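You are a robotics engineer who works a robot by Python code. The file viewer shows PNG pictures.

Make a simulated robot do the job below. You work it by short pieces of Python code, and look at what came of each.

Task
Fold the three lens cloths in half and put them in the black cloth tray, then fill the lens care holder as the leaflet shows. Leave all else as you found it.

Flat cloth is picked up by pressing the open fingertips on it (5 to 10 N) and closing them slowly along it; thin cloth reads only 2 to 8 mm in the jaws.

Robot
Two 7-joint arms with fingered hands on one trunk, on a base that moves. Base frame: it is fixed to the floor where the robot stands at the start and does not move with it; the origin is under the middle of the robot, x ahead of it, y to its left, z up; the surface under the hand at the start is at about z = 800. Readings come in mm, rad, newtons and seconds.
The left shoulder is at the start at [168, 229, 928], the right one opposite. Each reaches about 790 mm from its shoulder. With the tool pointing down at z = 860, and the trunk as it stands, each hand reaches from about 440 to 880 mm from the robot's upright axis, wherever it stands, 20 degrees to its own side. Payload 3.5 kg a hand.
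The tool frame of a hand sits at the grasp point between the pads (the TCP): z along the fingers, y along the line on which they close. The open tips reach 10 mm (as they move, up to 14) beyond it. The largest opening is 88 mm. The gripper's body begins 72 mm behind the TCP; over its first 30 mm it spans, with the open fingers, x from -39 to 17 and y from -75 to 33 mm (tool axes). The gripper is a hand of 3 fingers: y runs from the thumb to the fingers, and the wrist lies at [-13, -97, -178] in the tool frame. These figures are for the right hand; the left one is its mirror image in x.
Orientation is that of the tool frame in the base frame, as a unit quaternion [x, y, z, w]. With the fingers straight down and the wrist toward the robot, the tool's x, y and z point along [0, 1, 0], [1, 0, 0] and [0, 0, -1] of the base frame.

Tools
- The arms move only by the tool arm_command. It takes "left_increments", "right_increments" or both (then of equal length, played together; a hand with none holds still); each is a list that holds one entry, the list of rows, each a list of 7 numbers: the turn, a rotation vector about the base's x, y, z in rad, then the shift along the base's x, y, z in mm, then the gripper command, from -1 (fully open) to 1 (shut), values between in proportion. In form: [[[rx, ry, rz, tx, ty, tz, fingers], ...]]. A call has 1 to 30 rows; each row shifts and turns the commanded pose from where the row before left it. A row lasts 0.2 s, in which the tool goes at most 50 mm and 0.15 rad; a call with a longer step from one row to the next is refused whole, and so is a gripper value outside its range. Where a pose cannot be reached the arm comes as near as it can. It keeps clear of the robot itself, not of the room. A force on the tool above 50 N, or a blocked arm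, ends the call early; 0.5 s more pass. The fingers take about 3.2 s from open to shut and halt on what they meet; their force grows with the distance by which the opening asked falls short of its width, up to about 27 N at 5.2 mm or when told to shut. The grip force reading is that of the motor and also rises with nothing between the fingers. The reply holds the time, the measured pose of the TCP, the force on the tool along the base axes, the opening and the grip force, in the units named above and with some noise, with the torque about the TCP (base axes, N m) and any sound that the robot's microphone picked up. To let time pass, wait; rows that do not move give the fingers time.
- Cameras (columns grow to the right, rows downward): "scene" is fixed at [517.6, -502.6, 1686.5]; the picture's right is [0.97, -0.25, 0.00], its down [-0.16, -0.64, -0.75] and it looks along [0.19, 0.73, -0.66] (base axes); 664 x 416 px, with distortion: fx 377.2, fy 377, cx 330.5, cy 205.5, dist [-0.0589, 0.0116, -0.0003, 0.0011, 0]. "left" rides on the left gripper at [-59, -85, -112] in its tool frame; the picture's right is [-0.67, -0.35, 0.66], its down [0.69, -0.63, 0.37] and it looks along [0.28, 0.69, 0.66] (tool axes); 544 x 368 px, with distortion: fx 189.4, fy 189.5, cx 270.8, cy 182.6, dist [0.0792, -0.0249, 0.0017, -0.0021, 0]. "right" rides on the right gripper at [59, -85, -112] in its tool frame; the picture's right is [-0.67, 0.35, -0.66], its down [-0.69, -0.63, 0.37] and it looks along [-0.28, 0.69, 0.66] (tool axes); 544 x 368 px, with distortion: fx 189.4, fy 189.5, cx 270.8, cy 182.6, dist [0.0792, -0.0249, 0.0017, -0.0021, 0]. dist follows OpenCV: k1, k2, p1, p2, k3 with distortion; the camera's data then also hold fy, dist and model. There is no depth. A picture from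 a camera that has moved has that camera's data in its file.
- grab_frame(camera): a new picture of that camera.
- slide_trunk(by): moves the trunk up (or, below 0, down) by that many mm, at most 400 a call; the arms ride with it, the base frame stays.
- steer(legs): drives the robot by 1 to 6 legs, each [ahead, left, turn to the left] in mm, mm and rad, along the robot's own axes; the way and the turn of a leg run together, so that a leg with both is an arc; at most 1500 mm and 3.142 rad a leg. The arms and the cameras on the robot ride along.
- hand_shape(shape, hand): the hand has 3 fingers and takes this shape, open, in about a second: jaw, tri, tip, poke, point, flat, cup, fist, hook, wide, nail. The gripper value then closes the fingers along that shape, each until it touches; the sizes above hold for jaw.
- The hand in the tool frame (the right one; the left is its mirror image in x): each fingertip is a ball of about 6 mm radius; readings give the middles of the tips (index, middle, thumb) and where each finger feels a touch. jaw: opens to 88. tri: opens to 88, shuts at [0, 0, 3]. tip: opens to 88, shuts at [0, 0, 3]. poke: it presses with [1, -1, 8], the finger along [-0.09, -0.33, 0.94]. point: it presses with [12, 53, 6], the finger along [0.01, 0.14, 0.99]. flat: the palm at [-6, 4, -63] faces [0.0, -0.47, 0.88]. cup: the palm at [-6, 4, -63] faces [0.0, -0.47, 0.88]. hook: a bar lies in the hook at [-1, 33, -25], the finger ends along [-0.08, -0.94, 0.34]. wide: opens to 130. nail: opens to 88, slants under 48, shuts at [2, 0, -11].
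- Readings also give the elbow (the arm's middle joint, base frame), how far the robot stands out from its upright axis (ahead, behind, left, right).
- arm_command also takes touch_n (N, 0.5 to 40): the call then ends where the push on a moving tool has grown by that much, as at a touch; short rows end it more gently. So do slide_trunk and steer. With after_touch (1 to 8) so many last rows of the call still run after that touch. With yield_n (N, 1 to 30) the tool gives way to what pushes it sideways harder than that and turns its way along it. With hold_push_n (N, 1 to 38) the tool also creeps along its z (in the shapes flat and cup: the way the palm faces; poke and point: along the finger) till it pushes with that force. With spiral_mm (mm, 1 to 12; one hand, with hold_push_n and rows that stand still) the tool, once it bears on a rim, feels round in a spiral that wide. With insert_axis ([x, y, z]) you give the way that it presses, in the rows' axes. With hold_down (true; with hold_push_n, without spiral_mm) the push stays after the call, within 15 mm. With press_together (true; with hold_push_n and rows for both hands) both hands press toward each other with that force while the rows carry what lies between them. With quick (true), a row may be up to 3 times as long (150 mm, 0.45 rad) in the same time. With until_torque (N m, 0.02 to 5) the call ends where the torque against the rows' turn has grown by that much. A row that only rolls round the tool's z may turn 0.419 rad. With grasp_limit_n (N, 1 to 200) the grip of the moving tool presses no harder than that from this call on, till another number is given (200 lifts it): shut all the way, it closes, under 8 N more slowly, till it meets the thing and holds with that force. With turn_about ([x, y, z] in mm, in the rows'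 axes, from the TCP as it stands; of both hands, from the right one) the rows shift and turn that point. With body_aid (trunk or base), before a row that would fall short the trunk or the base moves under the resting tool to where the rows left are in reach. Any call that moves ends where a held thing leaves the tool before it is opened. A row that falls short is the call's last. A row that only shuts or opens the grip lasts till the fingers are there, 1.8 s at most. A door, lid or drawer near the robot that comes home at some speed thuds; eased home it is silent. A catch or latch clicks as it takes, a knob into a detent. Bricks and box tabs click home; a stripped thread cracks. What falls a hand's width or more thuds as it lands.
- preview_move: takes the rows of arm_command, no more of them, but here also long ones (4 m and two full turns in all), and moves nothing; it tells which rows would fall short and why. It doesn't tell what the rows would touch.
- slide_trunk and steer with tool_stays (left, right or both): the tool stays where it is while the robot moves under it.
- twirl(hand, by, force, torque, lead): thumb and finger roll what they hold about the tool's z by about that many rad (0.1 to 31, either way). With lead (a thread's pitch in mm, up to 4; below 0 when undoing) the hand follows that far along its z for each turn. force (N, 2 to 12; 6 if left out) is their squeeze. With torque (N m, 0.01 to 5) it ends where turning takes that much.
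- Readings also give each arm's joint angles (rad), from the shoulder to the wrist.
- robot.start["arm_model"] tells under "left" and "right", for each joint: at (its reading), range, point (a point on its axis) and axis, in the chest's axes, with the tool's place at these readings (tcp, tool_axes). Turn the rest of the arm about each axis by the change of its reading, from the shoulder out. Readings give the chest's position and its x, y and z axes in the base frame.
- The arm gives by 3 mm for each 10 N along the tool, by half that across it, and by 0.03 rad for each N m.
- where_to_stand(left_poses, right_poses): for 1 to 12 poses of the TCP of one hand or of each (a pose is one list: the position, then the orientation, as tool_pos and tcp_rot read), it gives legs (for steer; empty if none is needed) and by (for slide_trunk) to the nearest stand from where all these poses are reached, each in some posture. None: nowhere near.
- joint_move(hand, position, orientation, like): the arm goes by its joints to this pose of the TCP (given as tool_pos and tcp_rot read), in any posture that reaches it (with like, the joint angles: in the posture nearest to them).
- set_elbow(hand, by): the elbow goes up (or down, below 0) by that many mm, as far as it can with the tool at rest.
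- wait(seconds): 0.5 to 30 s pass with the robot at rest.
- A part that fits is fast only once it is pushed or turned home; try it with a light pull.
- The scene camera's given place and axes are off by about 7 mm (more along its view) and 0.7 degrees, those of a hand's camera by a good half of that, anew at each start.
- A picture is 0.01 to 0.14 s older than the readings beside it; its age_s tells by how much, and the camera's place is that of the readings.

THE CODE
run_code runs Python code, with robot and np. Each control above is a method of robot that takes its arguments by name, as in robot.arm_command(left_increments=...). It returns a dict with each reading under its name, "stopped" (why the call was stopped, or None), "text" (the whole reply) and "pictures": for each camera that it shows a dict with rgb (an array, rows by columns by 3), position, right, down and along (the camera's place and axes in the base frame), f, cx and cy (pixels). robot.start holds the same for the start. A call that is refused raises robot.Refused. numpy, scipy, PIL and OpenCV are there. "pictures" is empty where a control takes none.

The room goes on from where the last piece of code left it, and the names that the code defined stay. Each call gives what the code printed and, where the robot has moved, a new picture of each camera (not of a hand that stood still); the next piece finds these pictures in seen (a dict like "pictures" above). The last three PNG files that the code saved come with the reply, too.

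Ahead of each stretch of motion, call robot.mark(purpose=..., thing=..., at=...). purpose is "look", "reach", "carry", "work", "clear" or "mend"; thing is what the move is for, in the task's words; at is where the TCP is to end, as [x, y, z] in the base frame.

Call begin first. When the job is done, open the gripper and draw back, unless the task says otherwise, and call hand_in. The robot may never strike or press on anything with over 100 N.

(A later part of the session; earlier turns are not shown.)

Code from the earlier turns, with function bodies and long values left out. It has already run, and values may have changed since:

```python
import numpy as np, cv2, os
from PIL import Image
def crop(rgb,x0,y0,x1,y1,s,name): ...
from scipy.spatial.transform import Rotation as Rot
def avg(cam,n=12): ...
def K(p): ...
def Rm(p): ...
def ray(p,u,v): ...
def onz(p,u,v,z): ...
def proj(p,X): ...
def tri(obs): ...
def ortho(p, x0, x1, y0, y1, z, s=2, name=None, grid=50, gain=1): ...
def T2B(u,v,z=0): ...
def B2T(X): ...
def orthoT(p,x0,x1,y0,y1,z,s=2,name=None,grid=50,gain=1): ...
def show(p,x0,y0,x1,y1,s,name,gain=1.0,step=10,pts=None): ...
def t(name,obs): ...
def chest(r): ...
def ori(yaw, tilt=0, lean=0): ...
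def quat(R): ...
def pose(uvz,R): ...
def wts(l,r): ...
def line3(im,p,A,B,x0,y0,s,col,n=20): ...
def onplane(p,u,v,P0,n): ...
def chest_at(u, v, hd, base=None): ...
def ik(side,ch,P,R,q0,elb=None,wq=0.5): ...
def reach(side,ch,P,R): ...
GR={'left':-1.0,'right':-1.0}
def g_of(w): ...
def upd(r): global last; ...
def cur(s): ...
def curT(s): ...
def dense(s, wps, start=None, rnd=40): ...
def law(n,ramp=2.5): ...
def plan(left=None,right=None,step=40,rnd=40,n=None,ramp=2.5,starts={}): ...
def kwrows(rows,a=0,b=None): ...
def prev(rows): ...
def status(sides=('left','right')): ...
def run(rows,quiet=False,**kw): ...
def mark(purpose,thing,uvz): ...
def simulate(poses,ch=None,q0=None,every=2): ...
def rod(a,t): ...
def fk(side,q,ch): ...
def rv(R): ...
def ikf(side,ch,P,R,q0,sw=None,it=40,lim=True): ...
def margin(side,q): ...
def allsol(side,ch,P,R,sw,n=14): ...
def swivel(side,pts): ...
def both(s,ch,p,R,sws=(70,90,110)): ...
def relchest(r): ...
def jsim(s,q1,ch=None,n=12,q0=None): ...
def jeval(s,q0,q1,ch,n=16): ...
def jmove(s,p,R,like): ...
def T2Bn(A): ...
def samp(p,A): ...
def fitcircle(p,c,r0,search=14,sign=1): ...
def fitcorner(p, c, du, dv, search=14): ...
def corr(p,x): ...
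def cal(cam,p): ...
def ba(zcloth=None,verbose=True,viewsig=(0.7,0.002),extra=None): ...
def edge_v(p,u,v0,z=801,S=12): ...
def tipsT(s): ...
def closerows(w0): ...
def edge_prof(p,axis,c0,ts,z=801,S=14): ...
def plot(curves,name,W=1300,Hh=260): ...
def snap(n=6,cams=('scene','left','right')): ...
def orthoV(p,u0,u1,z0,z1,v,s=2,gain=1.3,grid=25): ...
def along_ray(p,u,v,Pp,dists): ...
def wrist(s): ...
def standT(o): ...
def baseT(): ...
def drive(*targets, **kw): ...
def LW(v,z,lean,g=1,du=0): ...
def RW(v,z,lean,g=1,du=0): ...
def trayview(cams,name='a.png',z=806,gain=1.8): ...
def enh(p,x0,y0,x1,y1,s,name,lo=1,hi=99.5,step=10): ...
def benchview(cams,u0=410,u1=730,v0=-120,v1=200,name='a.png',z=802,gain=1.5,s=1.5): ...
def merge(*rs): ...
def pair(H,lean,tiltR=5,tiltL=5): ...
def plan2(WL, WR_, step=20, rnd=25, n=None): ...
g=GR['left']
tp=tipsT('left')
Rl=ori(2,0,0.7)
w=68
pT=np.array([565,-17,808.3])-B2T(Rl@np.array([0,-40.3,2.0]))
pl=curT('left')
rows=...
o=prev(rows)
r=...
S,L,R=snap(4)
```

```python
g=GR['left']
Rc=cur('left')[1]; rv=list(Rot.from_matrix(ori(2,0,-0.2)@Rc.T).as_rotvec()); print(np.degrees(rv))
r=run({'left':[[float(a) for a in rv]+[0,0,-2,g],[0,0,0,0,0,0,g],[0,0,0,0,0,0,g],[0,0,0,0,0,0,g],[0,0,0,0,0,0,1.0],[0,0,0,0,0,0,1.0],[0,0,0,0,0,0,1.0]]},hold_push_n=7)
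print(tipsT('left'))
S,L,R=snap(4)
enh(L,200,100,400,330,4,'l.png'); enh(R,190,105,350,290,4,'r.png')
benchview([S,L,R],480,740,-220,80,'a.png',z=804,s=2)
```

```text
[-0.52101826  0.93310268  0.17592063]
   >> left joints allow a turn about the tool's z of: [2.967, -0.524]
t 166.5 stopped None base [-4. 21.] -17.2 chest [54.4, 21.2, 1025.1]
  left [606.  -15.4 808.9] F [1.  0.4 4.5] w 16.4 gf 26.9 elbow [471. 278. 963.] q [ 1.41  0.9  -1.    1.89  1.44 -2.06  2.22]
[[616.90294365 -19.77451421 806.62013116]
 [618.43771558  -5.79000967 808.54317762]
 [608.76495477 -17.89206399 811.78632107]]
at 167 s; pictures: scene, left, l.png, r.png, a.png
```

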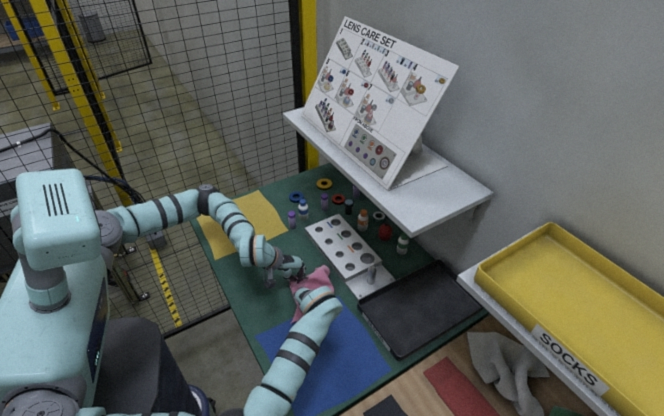

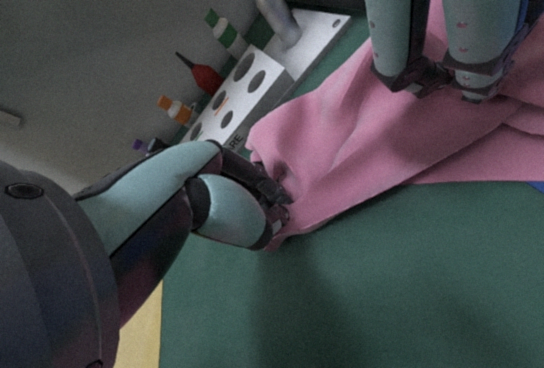

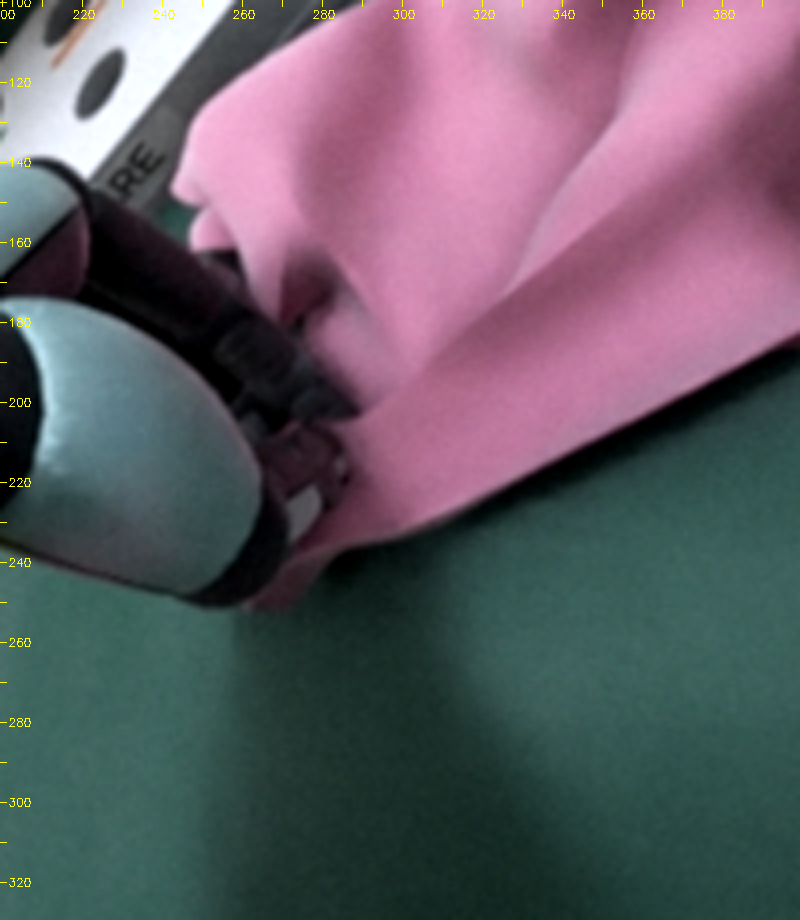

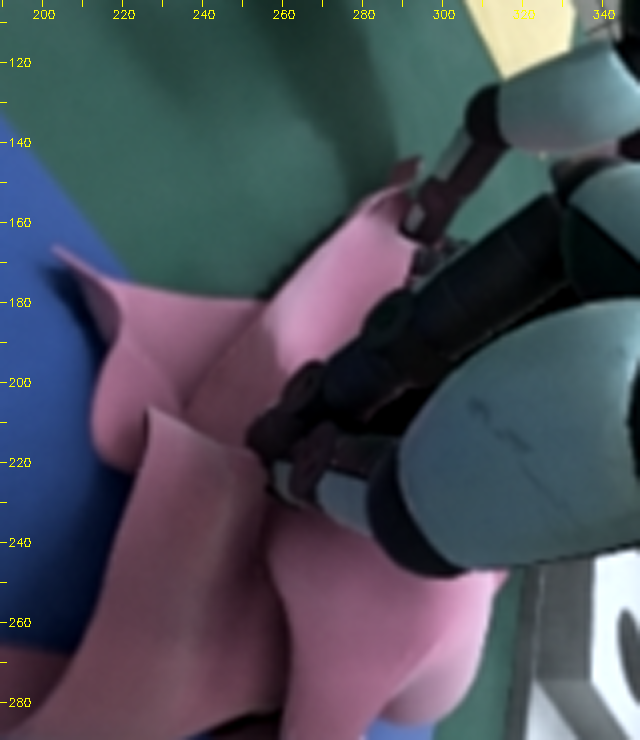

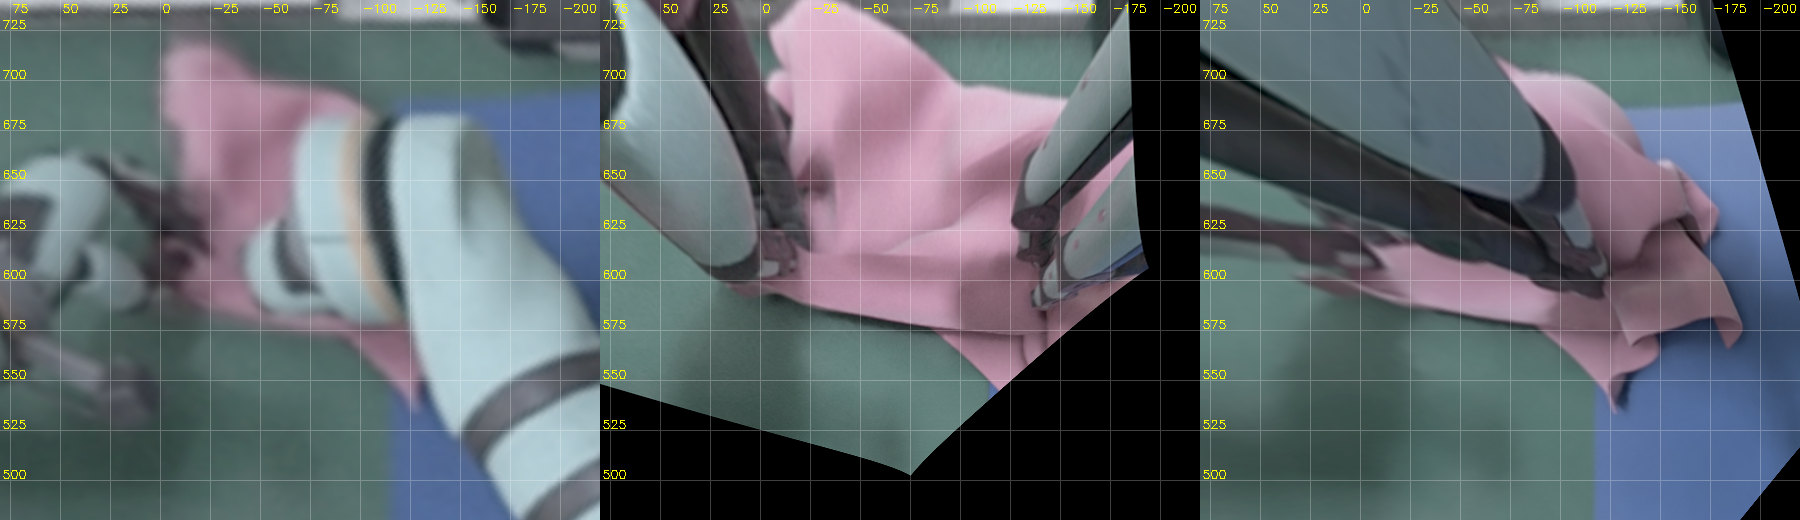

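```python
def curtain(uLf,sp,v0,zt):
    pl=curT('left'); pr=curT('right')
    WL=[((pl[0]+2,pl[1]-2,850),ori(0,0,3),1),((640,-70,930),ori(-40,3,18),1),((uLf,v0,zt),ori(-88,5,31),1)]
    d=np.array([np.cos(np.radians(45)),np.sin(np.radians(45))])*sp
    WRr=[((pr[0]+2,pr[1]-2,855),ori(88,11,6),1),((640-d[0],-70-d[1],930),ori(72,8,20),1),((uLf-sp,v0,zt),ori(60,5,31),1)]
    return WL,WRr
WL,WRr=curtain(672,120,-185,1045)
WL2=[((672,-100,1010),ori(-88,5,31),1),((672,40,850),ori(-88,5,15),1),((672,135,828),ori(-88,5,10),1)]
WR2=[((552,-100,1010),ori(60,5,31),1),((552,40,850),ori(60,5,15),1),((552,135,828),ori(60,5,10),1)]
r2,p2=plan2(WL+WL2,WRr+WR2,step=45)
o=prev(r2)
simulate(p2)
```

```text
preview: 20 rows every row is in reach
left fingertips at the last pose, as now bent (base frame): [[599.0, 318.0, 824.0], [613.0, 322.0, 828.0], [602.0, 326.0, 830.0]]
right fingertips at the last pose, as now bent (base frame): [[482.0, 297.0, 824.0], [498.0, 293.0, 824.0], [488.0, 292.0, 826.0]]
left 0 tcp [607. -16. 822.] err 0.0 elb [472. 278. 968.] wr [508.  -6. 999.] [ 1.43  0.9  -0.99  1.89  1.44 -2.06  2.19]
left 2 tcp [618. -33. 874.] err 0.0 elb [473. 285. 982.] wr [ 503.    5. 1037.] [ 1.46  0.94 -0.92  1.93  1.33 -1.9   1.89]
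left 4 tcp [636. -63. 920.] err 0.0 elb [471. 296. 986.] wr [ 523.   24. 1064.] [ 1.44  0.97 -0.82  1.89  1.21 -1.49  1.3 ]
left 6 tcp [ 652. -113.  973.] err 0.0 elb [477. 270. 984.] wr [ 574.   25. 1099.] [ 1.47  0.88 -0.68  1.66  1.41 -1.17  0.62]
left 8 tcp [ 667. -168. 1028.] err 0.0 elb [483. 189. 991.] wr [ 646.    2. 1137.] [ 1.59  0.62 -0.45  1.19  1.85 -1.27 -0.13]
left 10 tcp [ 672. -130. 1022.] err 0.0 elb [482. 207. 980.] wr [ 670.   45. 1126.] [ 1.53  0.65 -0.36  1.16  2.04 -1.39 -0.31]
left 12 tcp [672. -65. 970.] err 0.0 elb [472. 260. 949.] wr [ 669.  102. 1085.] [ 1.36  0.77 -0.33  1.3   2.09 -1.44 -0.33]
left 14 tcp [672.  -9. 906.] err 0.0 elb [455. 300. 925.] wr [ 668.  144. 1039.] [ 1.2   0.86 -0.32  1.37  2.11 -1.49 -0.38]
left 16 tcp [672.  51. 849.] err 0.0 elb [435. 334. 910.] wr [667. 189. 997.] [ 1.07  0.93 -0.3   1.39  2.12 -1.53 -0.45]
left 18 tcp [672. 122. 831.] err 0.0 elb [416. 370. 914.] wr [666. 250. 988.] [ 0.97  1.03 -0.24  1.38  2.21 -1.6  -0.53]
left 19 tcp [672. 135. 828.] err 0.0 elb [413. 376. 915.] wr [666. 261. 987.] [ 0.95  1.05 -0.23  1.37  2.22 -1.62 -0.54]
right 0 tcp [ 590. -135.  835.] err 0.0 elb [ 311. -370.  977.] wr [ 568. -243. 1005.] [ 1.6   0.57 -0.99  1.15 -1.7   1.39  1.59]
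right 2 tcp [ 580. -142.  878.] err 0.0 elb [ 298. -394.  979.] wr [ 549. -266. 1035.] [ 1.57  0.65 -0.89  1.27 -1.66  1.36  1.74]
right 4 tcp [ 560. -152.  920.] err 0.0 elb [ 273. -427.  972.] wr [ 511. -292. 1059.] [ 1.49  0.76 -0.76  1.48 -1.65  1.27  1.99]
right 6 tcp [ 554. -166.  973.] err 0.0 elb [ 261. -443.  980.] wr [ 490. -314. 1096.] [ 1.48  0.83 -0.66  1.55 -1.63  1.23  2.15]
right 8 tcp [ 552. -181. 1028.] err 0.0 elb [ 254. -453.  995.] wr [ 473. -333. 1136.] [ 1.5   0.88 -0.58  1.58 -1.62  1.21  2.28]
right 10 tcp [ 552. -130. 1022.] err 0.0 elb [ 269. -436.  986.] wr [ 468. -283. 1126.] [ 1.51  0.8  -0.61  1.66 -1.74  1.1   2.49]
right 12 tcp [552. -65. 970.] err 0.0 elb [ 290. -403.  970.] wr [ 471. -211. 1085.] [ 1.52  0.67 -0.74  1.69 -1.95  1.04  2.67]
right 14 tcp [552.  -9. 906.] err 0.0 elb [ 310. -362.  956.] wr [ 476. -142. 1039.] [ 1.54  0.52 -0.89  1.64 -2.14  1.03  2.8 ]
right 16 tcp [552.  51. 849.] err 0.0 elb [ 327. -305.  946.] wr [483. -69. 997.] [ 1.58  0.33 -1.02  1.49 -2.28  1.04  2.89]
right 18 tcp [552. 122. 831.] err 0.0 elb [ 338. -232.  956.] wr [487.  11. 988.] [ 1.67  0.1  -1.07  1.25 -2.33  1.04  2.93]
right 19 tcp [552. 135. 828.] err 0.0 elb [ 338. -217.  958.] wr [488.  26. 987.] [ 1.68  0.06 -1.08  1.2  -2.33  1.04  2.93]
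at 167 s; pictures: scene
```

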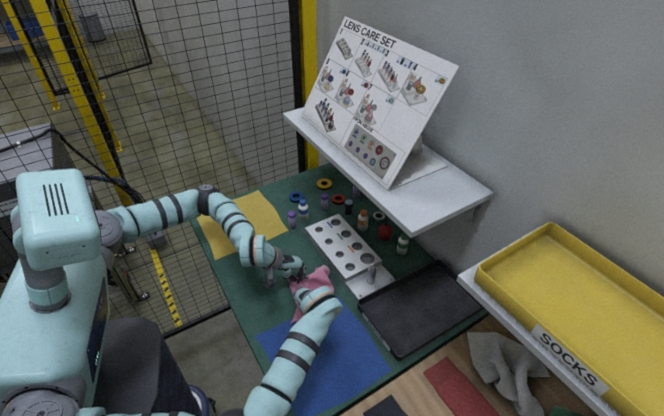

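```python
rows,poses=plan2(WL,WRr,step=30)
mark('mend','pink lens cloth: spread it out',(672,-185,1045))
r=run(rows)
S,L,R=snap(4)
enh(S,230,170,430,370,4,'s.png')
Image.fromarray(np.hstack([show(L,0,0,544,368,1.6,None,1.3,50),show(R,0,0,544,368,1.6,None,1.3,50)])).save('h.png')
```

```text
>> left joints allow a turn about the tool's z of: [0.349, -2.618] | right joints allow a turn about the tool's z of: [0.349, -5.76]
t 171.5 stopped None base [-4. 21.] -17.2 chest [55.3, 20.4, 1024.9]
  left [ 671.9 -184.9 1042.6] F [-1.   1.1 -1.6] w 5.6 gf 26.3 elbow [ 484.  175. 1019.] q [ 1.69  0.61 -0.53  1.02  2.06 -1.26 -0.35]
  right [ 552.7 -184.6 1043.8] F [-0.6 -0.5  0. ] w 0.0 gf 26.6 elbow [ 249. -458. 1005.] q [ 1.52  0.91 -0.57  1.61 -1.6   1.18  2.34]
at 172 s; pictures: scene, right, left, s.png, h.png
```

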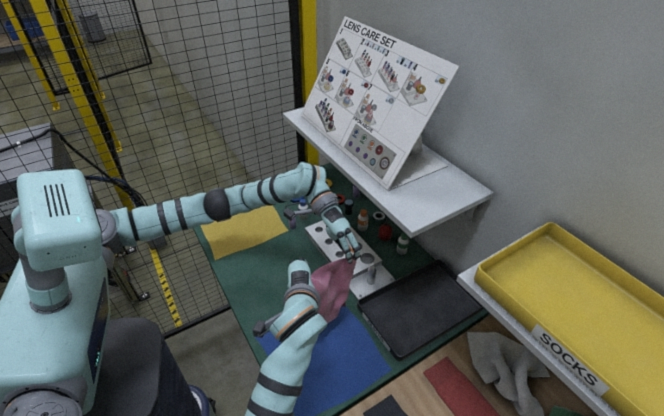

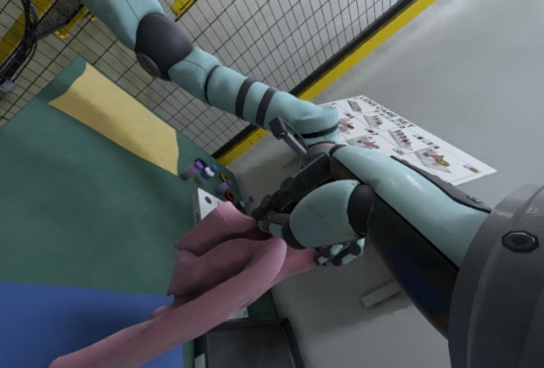

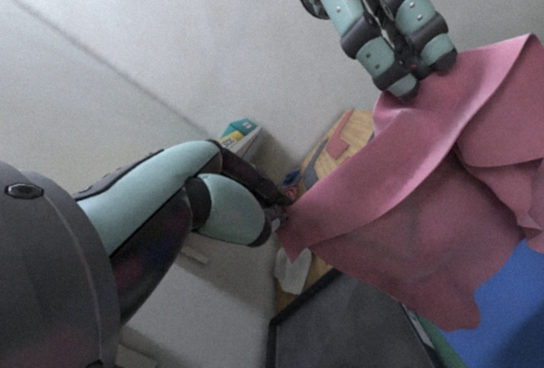

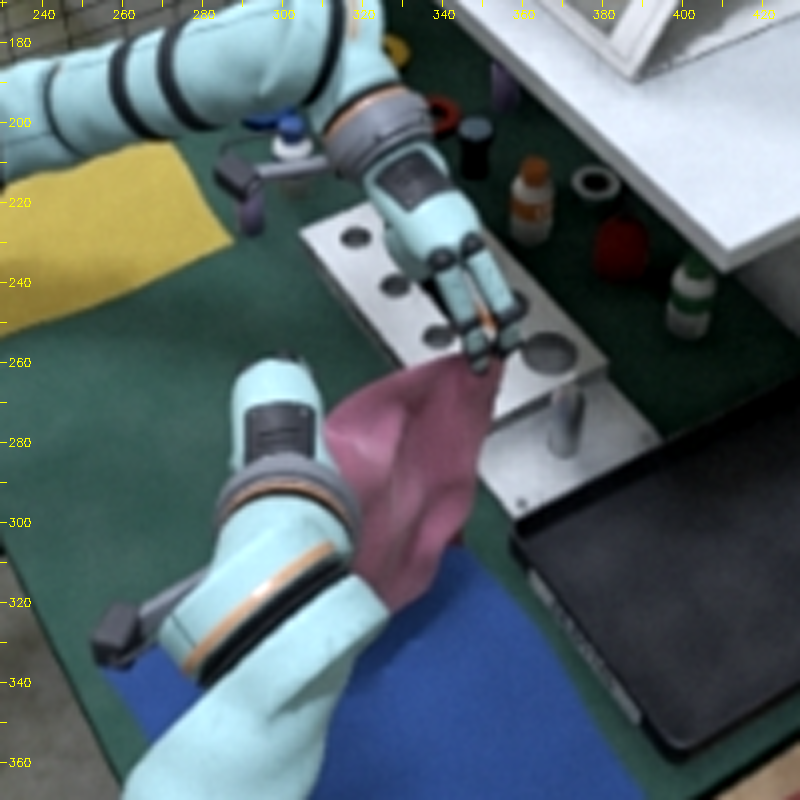

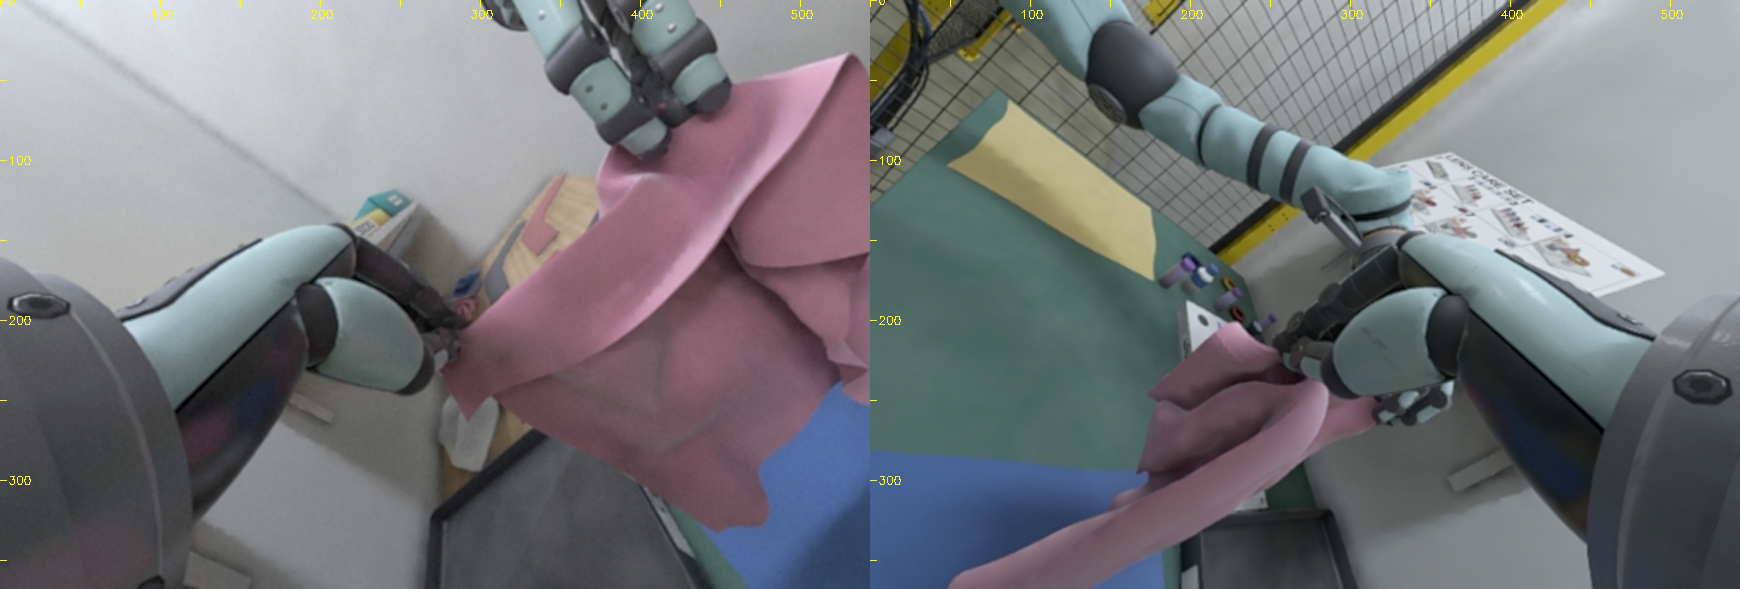

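```python
enh(L,260,20,544,368,3,'l.png',step=20); enh(R,20,170,340,368,4,'r.png',step=20)
Image.fromarray(np.hstack([orthoV(p,420,740,780,1080,-180,s=2) for p in (S,L,R)])).save('a.png')
print(tipsT('left'),tipsT('right'))
print(B2T(L['position']),B2T(R['position']))
```

```text
[[ 666.9529148  -194.54717803 1043.44423123]
 [ 680.69325535 -196.33838654 1047.71091772]
 [ 673.33551242 -187.49913352 1046.81580596]] [[ 549.1909669  -179.06909936 1042.43404501]
 [ 563.39244528 -186.47195691 1040.83226102]
 [ 553.69089042 -185.35958088 1042.41101142]]
[ 610.18666931  -60.59725744 1090.36578353] [ 435.65223412 -262.82973274 1090.79138561]
at 172 s; pictures: l.png, r.png, a.png
```

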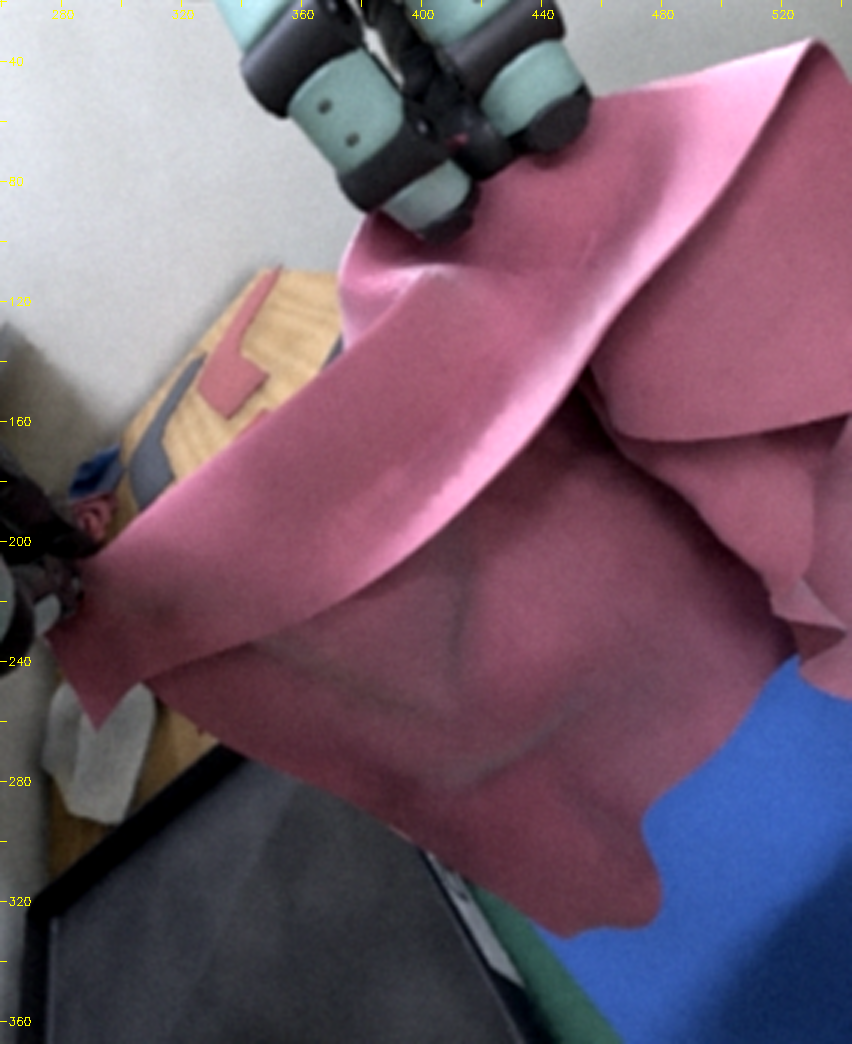

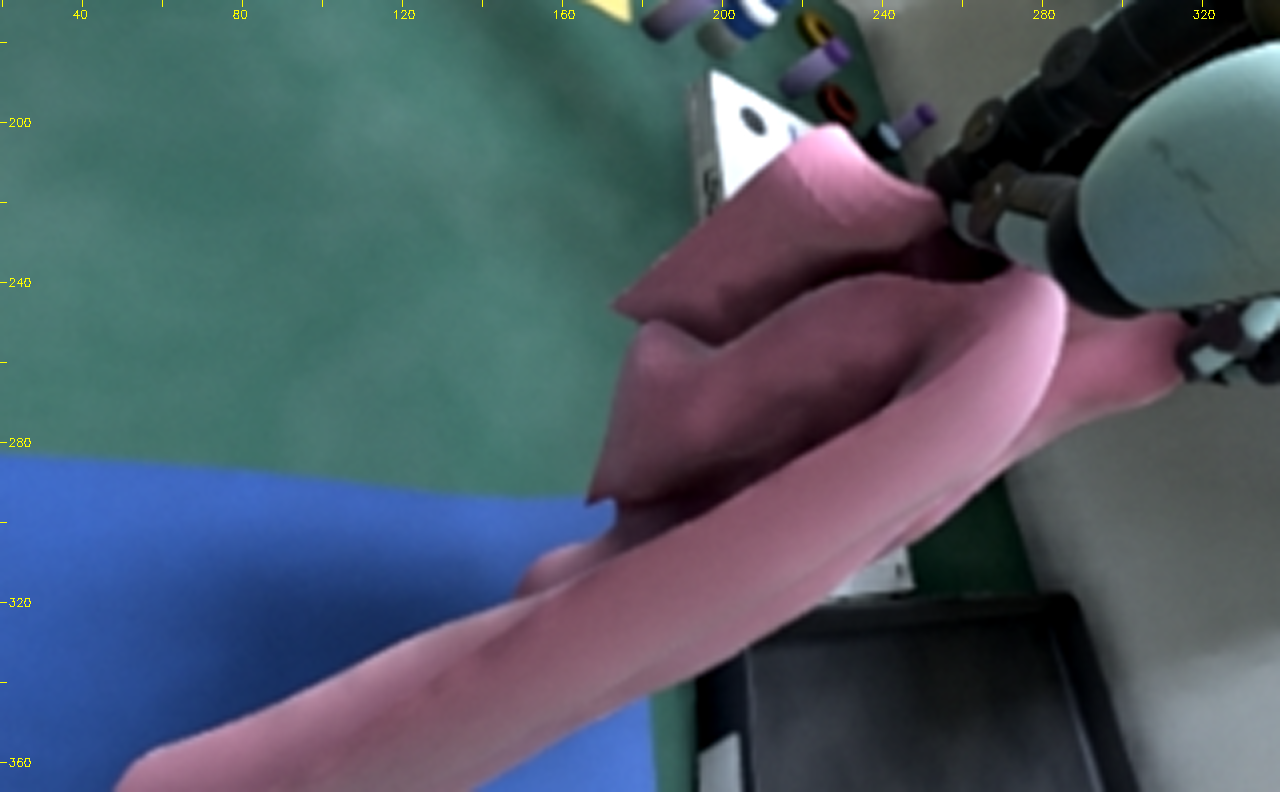

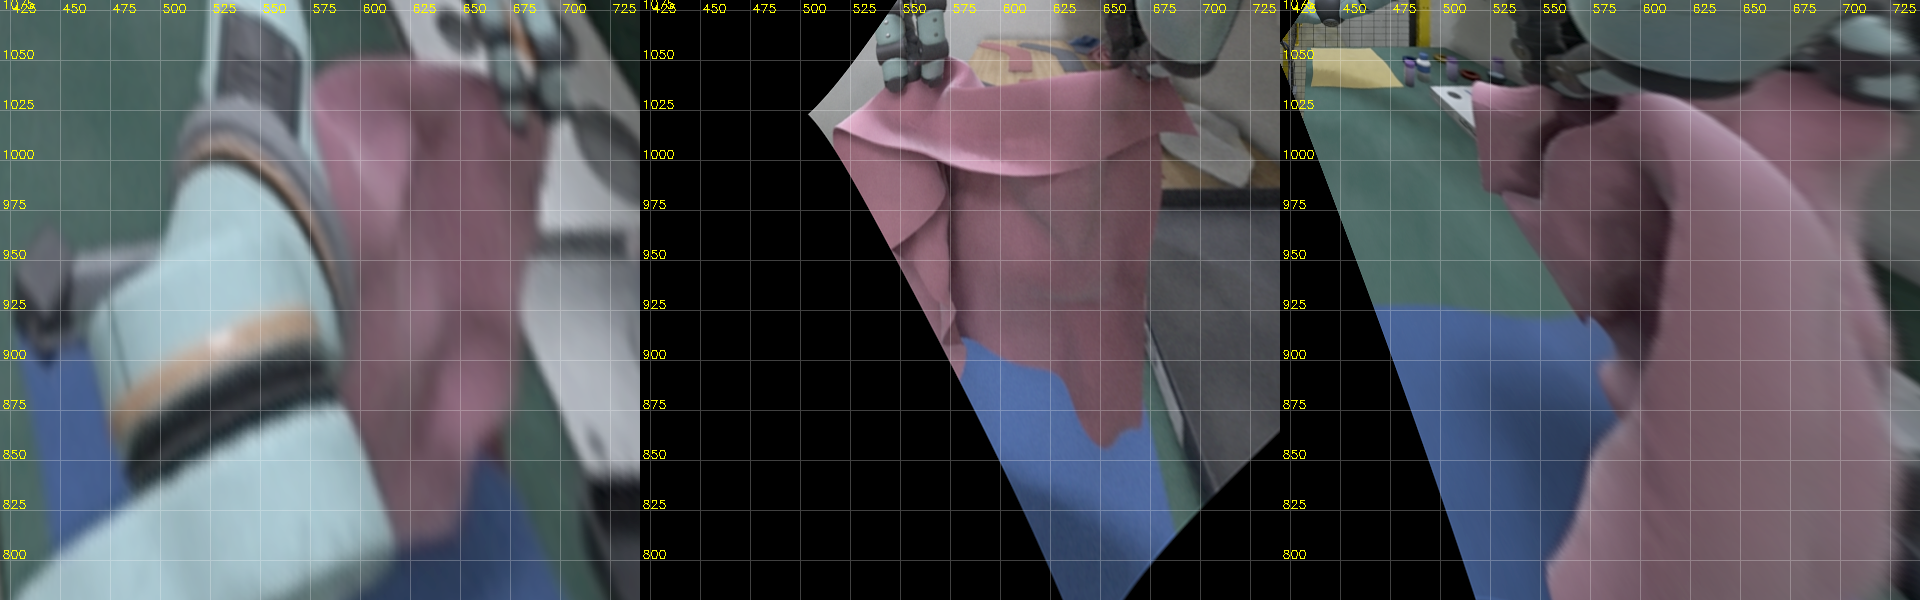

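```python
al=np.radians(25); sp=134
dirv=np.array([np.sin(al),np.cos(al)])      # direction of the lay (u,v)
END_L=np.array([680,138.]); END_R=END_L-np.array([sp,0])
def zprof(s):  # height over remaining run s
    return np.interp(s,[0,40,90,150,250,330],[828,833,868,925,1020,1062])
def laypose(s):
    pl=np.r_[END_L-dirv*s,zprof(s)]
    # the right hand is lower while high, level at the end
    k=np.interp(s,[0,60,140,330],[0,0.35,1,1])
    a=al*k
    off=sp*np.cos(a)*np.array([np.cos(a),-np.sin(a)])
    pr=np.r_[pl[:2]-off,max(pl[2]-sp*np.sin(a),826)]
    d=pl-pr; pr[:2]=pl[:2]-d[:2]/np.linalg.norm(d[:2])*np.sqrt(sp**2-d[2]**2)
    return pl,pr
for s in (320,250,200,150,90,40,0): print(s,np.round(laypose(s)))
pl,pr=laypose(310); pl[2]=1078; pr[2]=1022
WL=[(tuple(pl),ori(-100,3,25),1)]; WRr=[(tuple(pr),ori(70,3,15),1)]
WL2=[];WR2=[]
for s,ll,lr in ((250,25,15),(150,20,12),(90,15,10),(40,10,8),(0,8,8)):
    a,b=laypose(s); WL2.append((tuple(a),ori(-95,4,ll),1)); WR2.append((tuple(b),ori(65,4,lr),1))
r2,p2=plan2(WL+WL2,WRr+WR2,step=45)
o=prev(r2); simulate(p2,every=3)
```

```text
320 [[ 545. -152. 1057.]
 [ 435. -101. 1000.]]
250 [[ 574.  -89. 1020.]
 [ 464.  -37.  963.]]
200 [[595. -43. 972.]
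 [485.   8. 916.]]
150 [[617.   2. 925.]
 [507.  53. 868.]]
90 [[642.  56. 868.]
 [517.  90. 834.]]
40 [[663. 102. 833.]
 [530. 115. 826.]]
0 [[680. 138. 828.]
 [546. 138. 828.]]
preview: 15 rows every row is in reach
left fingertips at the last pose, as now bent (base frame): [[605.0, 324.0, 825.0], [619.0, 324.0, 828.0], [610.0, 330.0, 831.0]]
right fingertips at the last pose, as now bent (base frame): [[475.0, 297.0, 825.0], [491.0, 294.0, 824.0], [481.0, 293.0, 827.0]]
left 0 tcp [ 661. -181. 1046.] err 0.0 elb [ 485.  177. 1017.] wr [ 662.   -7. 1150.] [ 1.68  0.62 -0.53  1.05  2.08 -1.28 -0.33]
left 3 tcp [ 566. -148. 1073.] err 0.0 elb [ 486.  224. 1029.] wr [ 595.   14. 1192.] [ 1.67  0.78 -0.57  1.42  2.25 -1.4  -0.08]
left 6 tcp [ 582.  -73. 1004.] err 0.0 elb [470. 299. 982.] wr [ 600.   87. 1127.] [ 1.4   0.95 -0.49  1.62  2.23 -1.36 -0.15]
left 9 tcp [621.  10. 916.] err 0.0 elb [444. 345. 948.] wr [ 637.  160. 1053.] [ 1.17  1.04 -0.42  1.55  2.32 -1.45 -0.39]
left 12 tcp [662.  99. 837.] err 0.0 elb [429. 364. 937.] wr [675. 226. 995.] [ 1.07  1.08 -0.43  1.34  2.34 -1.59 -0.61]
left 14 tcp [680. 138. 828.] err 0.0 elb [430. 366. 943.] wr [692. 258. 991.] [ 1.09  1.09 -0.43  1.22  2.38 -1.68 -0.68]
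right 0 tcp [ 542. -176. 1042.] err 0.0 elb [ 251. -458. 1005.] wr [ 462. -328. 1150.] [ 1.53  0.91 -0.59  1.62 -1.61  1.19  2.36]
right 3 tcp [ 454. -104. 1025.] err 0.0 elb [ 262. -449. 1031.] wr [ 406. -240. 1167.] [ 1.65  0.9  -0.7   1.91 -1.72  1.3   2.63]
right 6 tcp [472. -22. 947.] err 0.0 elb [ 302. -394.  999.] wr [ 415. -148. 1096.] [ 1.64  0.67 -0.89  1.9  -2.07  1.21  2.91]
right 9 tcp [508.  59. 863.] err 0.0 elb [ 331. -315.  965.] wr [ 454.  -61. 1018.] [ 1.63  0.37 -1.05  1.62 -2.23  1.1   2.93]
right 12 tcp [530. 114. 827.] err 0.0 elb [ 340. -246.  961.] wr [480.   4. 990.] [ 1.68  0.15 -1.11  1.32 -2.23  1.07  2.87]
right 14 tcp [546. 138. 828.] err 0.0 elb [ 340. -212.  968.] wr [496.  28. 991.] [ 1.72  0.05 -1.1   1.14 -2.18  1.05  2.8 ]
at 172 s; pictures: scene
```

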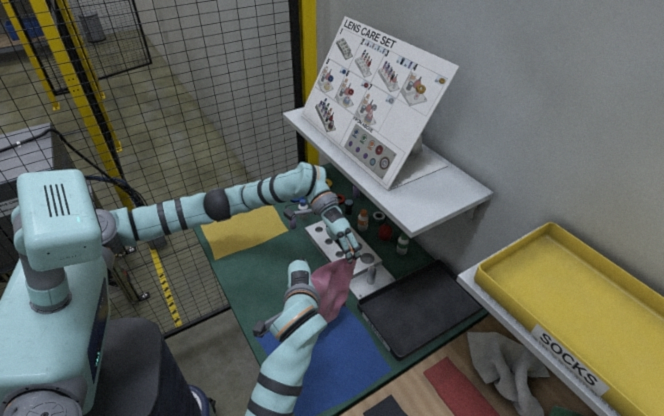

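```python
pl,pr=laypose(335); pl[2]=1082; pr[2]=1026
rows,poses=plan2([(tuple(pl),ori(-100,3,25),1)],[(tuple(pr),ori(70,3,15),1)],step=26)
o=prev(rows)
mark('mend','pink lens cloth: spread it out',pl)
if 'every row' in o['text']: r=run(rows)
S,L,R=snap(4)
enh(S,190,170,390,370,4,'s.png')
Image.fromarray(np.hstack([show(L,0,0,544,368,1.6,None,1.3,50),show(R,0,0,544,368,1.6,None,1.3,50)])).save('h.png')
```

```text
preview: 8 rows every row is in reach
left fingertips at the last pose, as now bent (base frame): [[559.0, -8.0, 1082.0], [573.0, -8.0, 1086.0], [565.0, -1.0, 1086.0]]
right fingertips at the last pose, as now bent (base frame): [[437.0, 21.0, 1024.0], [453.0, 20.0, 1023.0], [444.0, 17.0, 1025.0]]
   >> left joints allow a turn about the tool's z of: [1.047, -2.793] | right joints allow a turn about the tool's z of: [0.175, -5.76]
t 173.8 stopped None base [-4. 21.] -17.2 chest [54.8, 20.6, 1025.0]
  left [ 537.7 -164.4 1082. ] F [-0.4  1.7 -2.1] w 5.6 gf 27.5 elbow [ 487.  214. 1037.] q [ 1.71  0.75 -0.58  1.48  2.22 -1.41  0.02]
  right [ 428.7 -114.1 1026.4] F [1.4 0.5 0.1] w 0.0 gf 27.1 elbow [ 247. -462. 1041.] q [ 1.64  0.97 -0.68  2.   -1.69  1.33  2.66]
at 175 s; pictures: scene, right, left, s.png, h.png
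```

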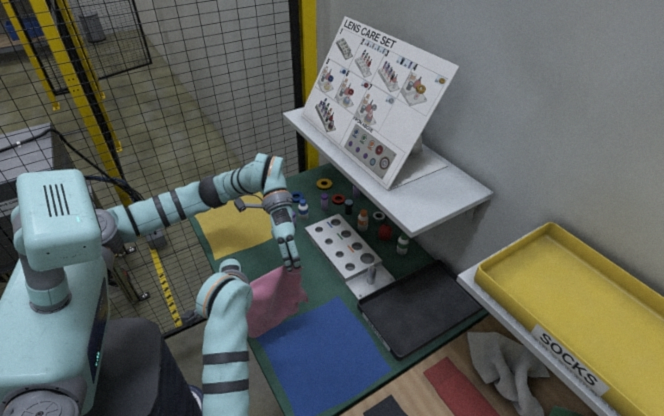

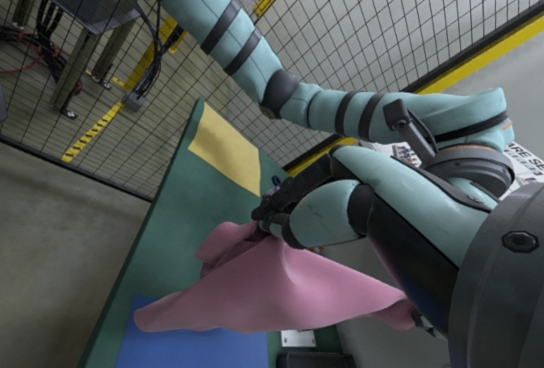

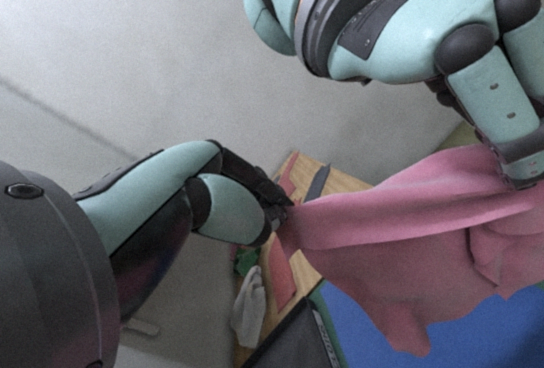

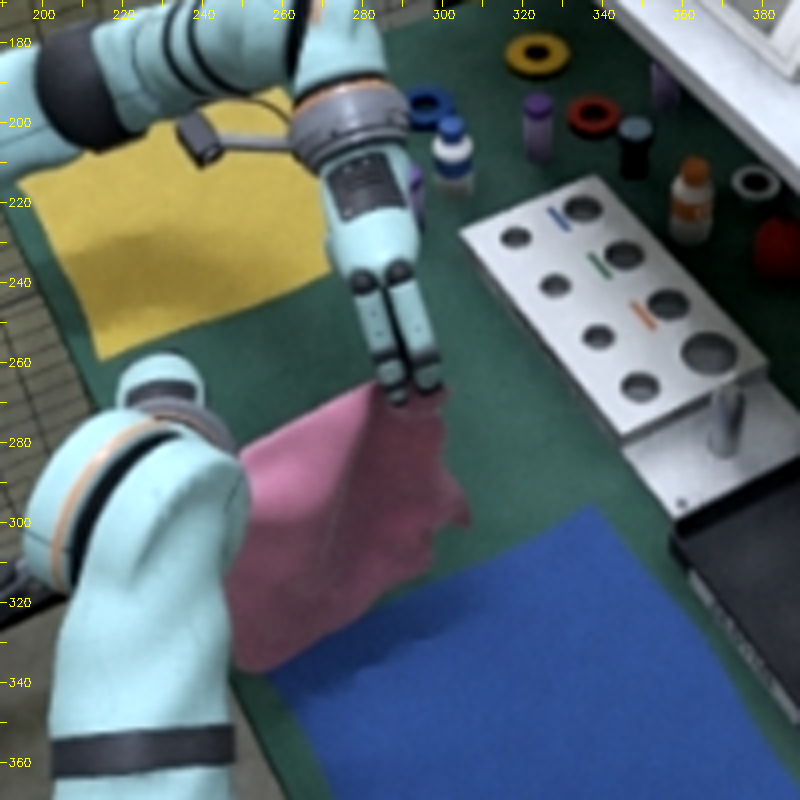

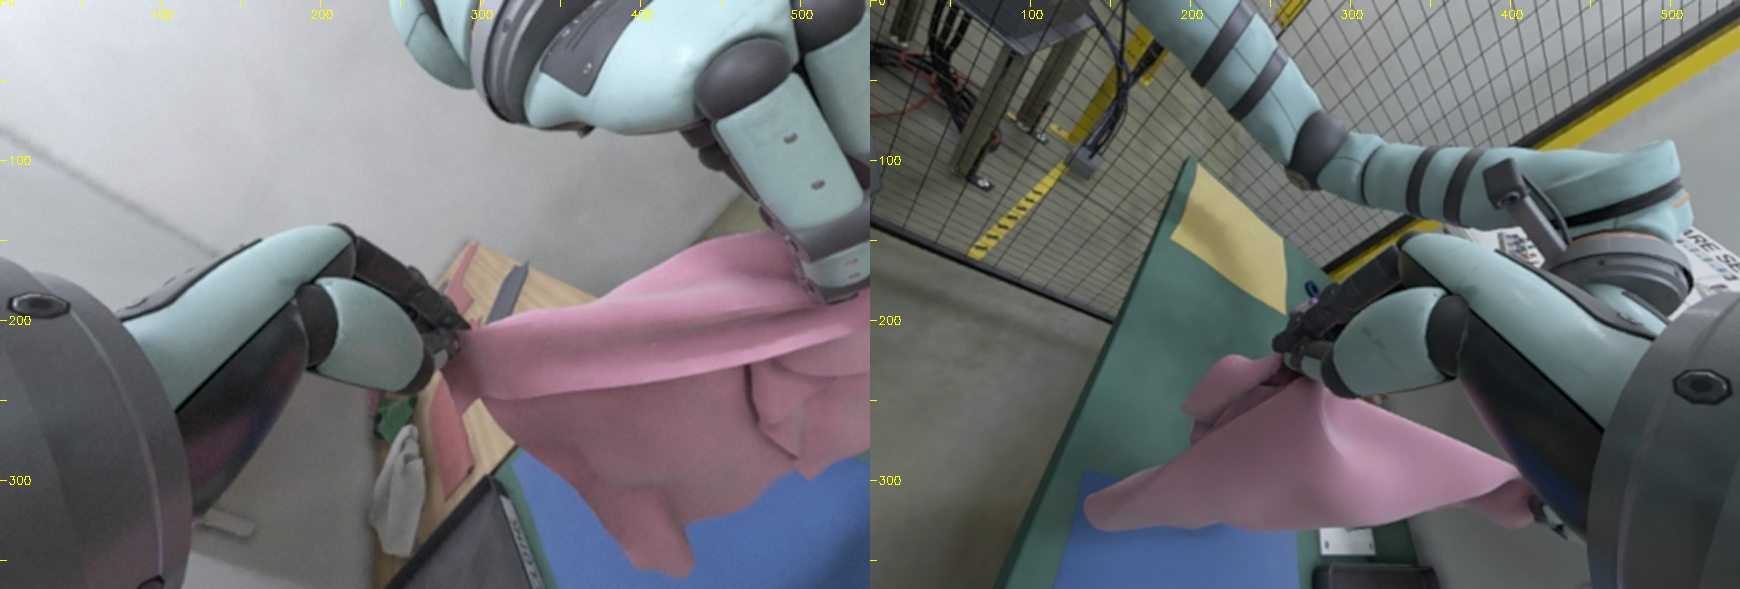

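```python
enh(L,260,120,544,368,4,'l.png',step=20); enh(R,110,190,440,368,4,'r.png',step=20); enh(S,230,250,320,350,9,'s.png')
```

```text
at 175 s; pictures: l.png, r.png, s.png
```

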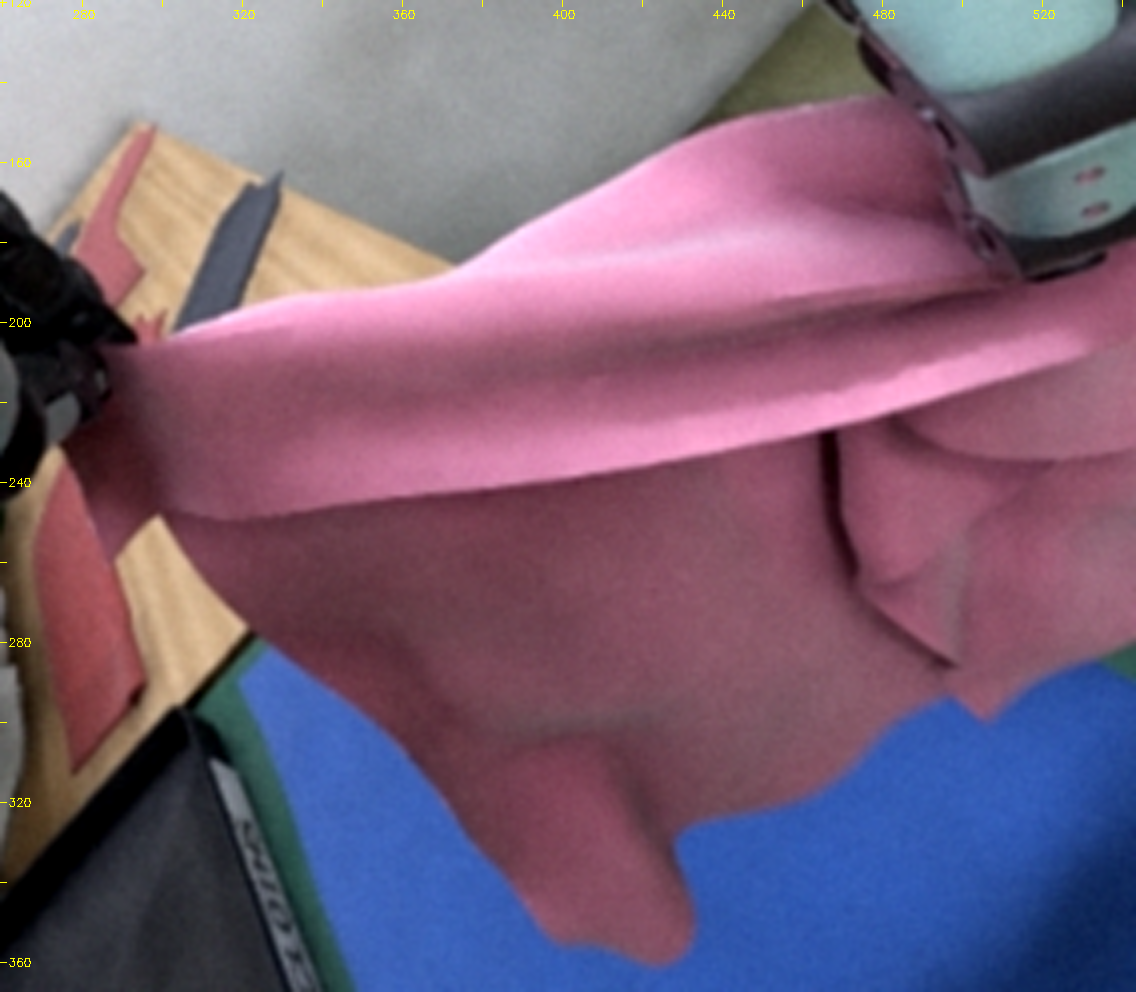

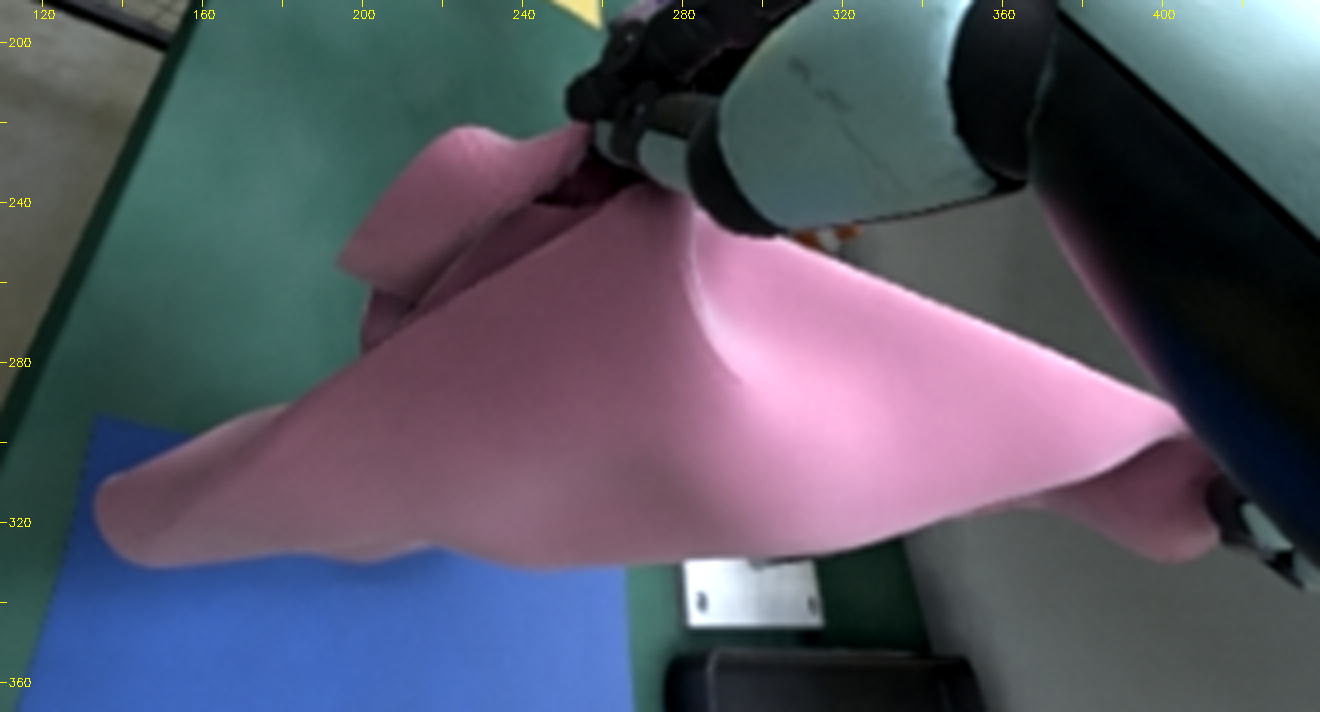

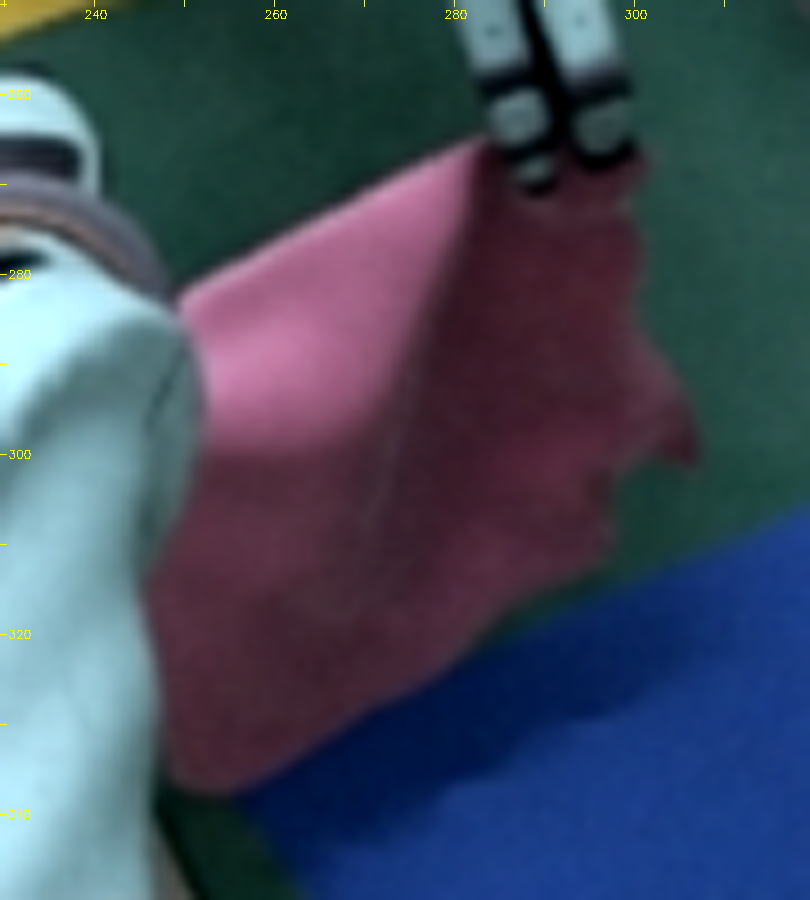

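```python
t('flute',[(R,135,316),(S,254,337)])
t('D',[(L,399,355),(S,307,301)])
t('D2',[(L,425,361),(S,307,301)])
t('D3',[(L,429,330),(S,297,311)])
t('D4',[(L,462,318),(S,297,311)])
t('A',[(L,507,299),(R,201,276)])
t('A2',[(L,498,285),(R,201,276)])
t('A3',[(L,474,265),(R,203,262)])
for p,u_,v_ in ((L,507,299),(L,498,285),(L,474,265),(R,194,255),(R,201,276)):
    print([np.round(B2T(onz(p,u_,v_,z))) for z in (820,850,880,940)])
```

```text
flute [ 433. -142.  846.] [array([ 1.1, -0.6]), array([-0.2,  0.4])]
D [ 579. -152.  904.] [array([ 1.9, -1.3]), array([ 0.7, -0.5])]
D2 [ 575. -144.  891.] [array([-5.7,  3.3]), array([-2.1,  1.3])]
D3 [ 546. -157.  891.] [array([ 0.1, -0.1]), array([ 0.1, -0. ])]
D4 [ 532. -153.  887.] [array([-16. ,   6.9]), array([-5.8,  2.3])]
A [ 473. -123.  905.] [array([25.,  2.]), array([7.1, 9.5])]
A2 [ 467. -127.  914.] [array([27.4,  1.5]), array([ 8.2, 10.7])]
A3 [ 460. -128.  939.] [array([45.2, -1.4]), array([15.7, 17.3])]
[array([ 474., -166.,  820.]), array([ 477., -154.,  850.]), array([ 480., -142.,  880.]), array([ 485., -119.,  940.])]
[array([ 467., -179.,  820.]), array([ 470., -166.,  850.]), array([ 474., -153.,  880.]), array([ 480., -127.,  940.])]
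[array([ 462., -206.,  820.]), array([ 466., -190.,  850.]), array([ 470., -175.,  880.]), array([ 477., -144.,  940.])]
[array([496., -55., 820.]), array([479., -69., 850.]), array([462., -84., 880.]), array([ 427., -113.,  940.])]
[array([516., -83., 820.]), array([496., -94., 850.]), array([ 477., -106.,  880.]), array([ 439., -129.,  940.])]
at 175 s; pictures: none, as the robot has not moved
```

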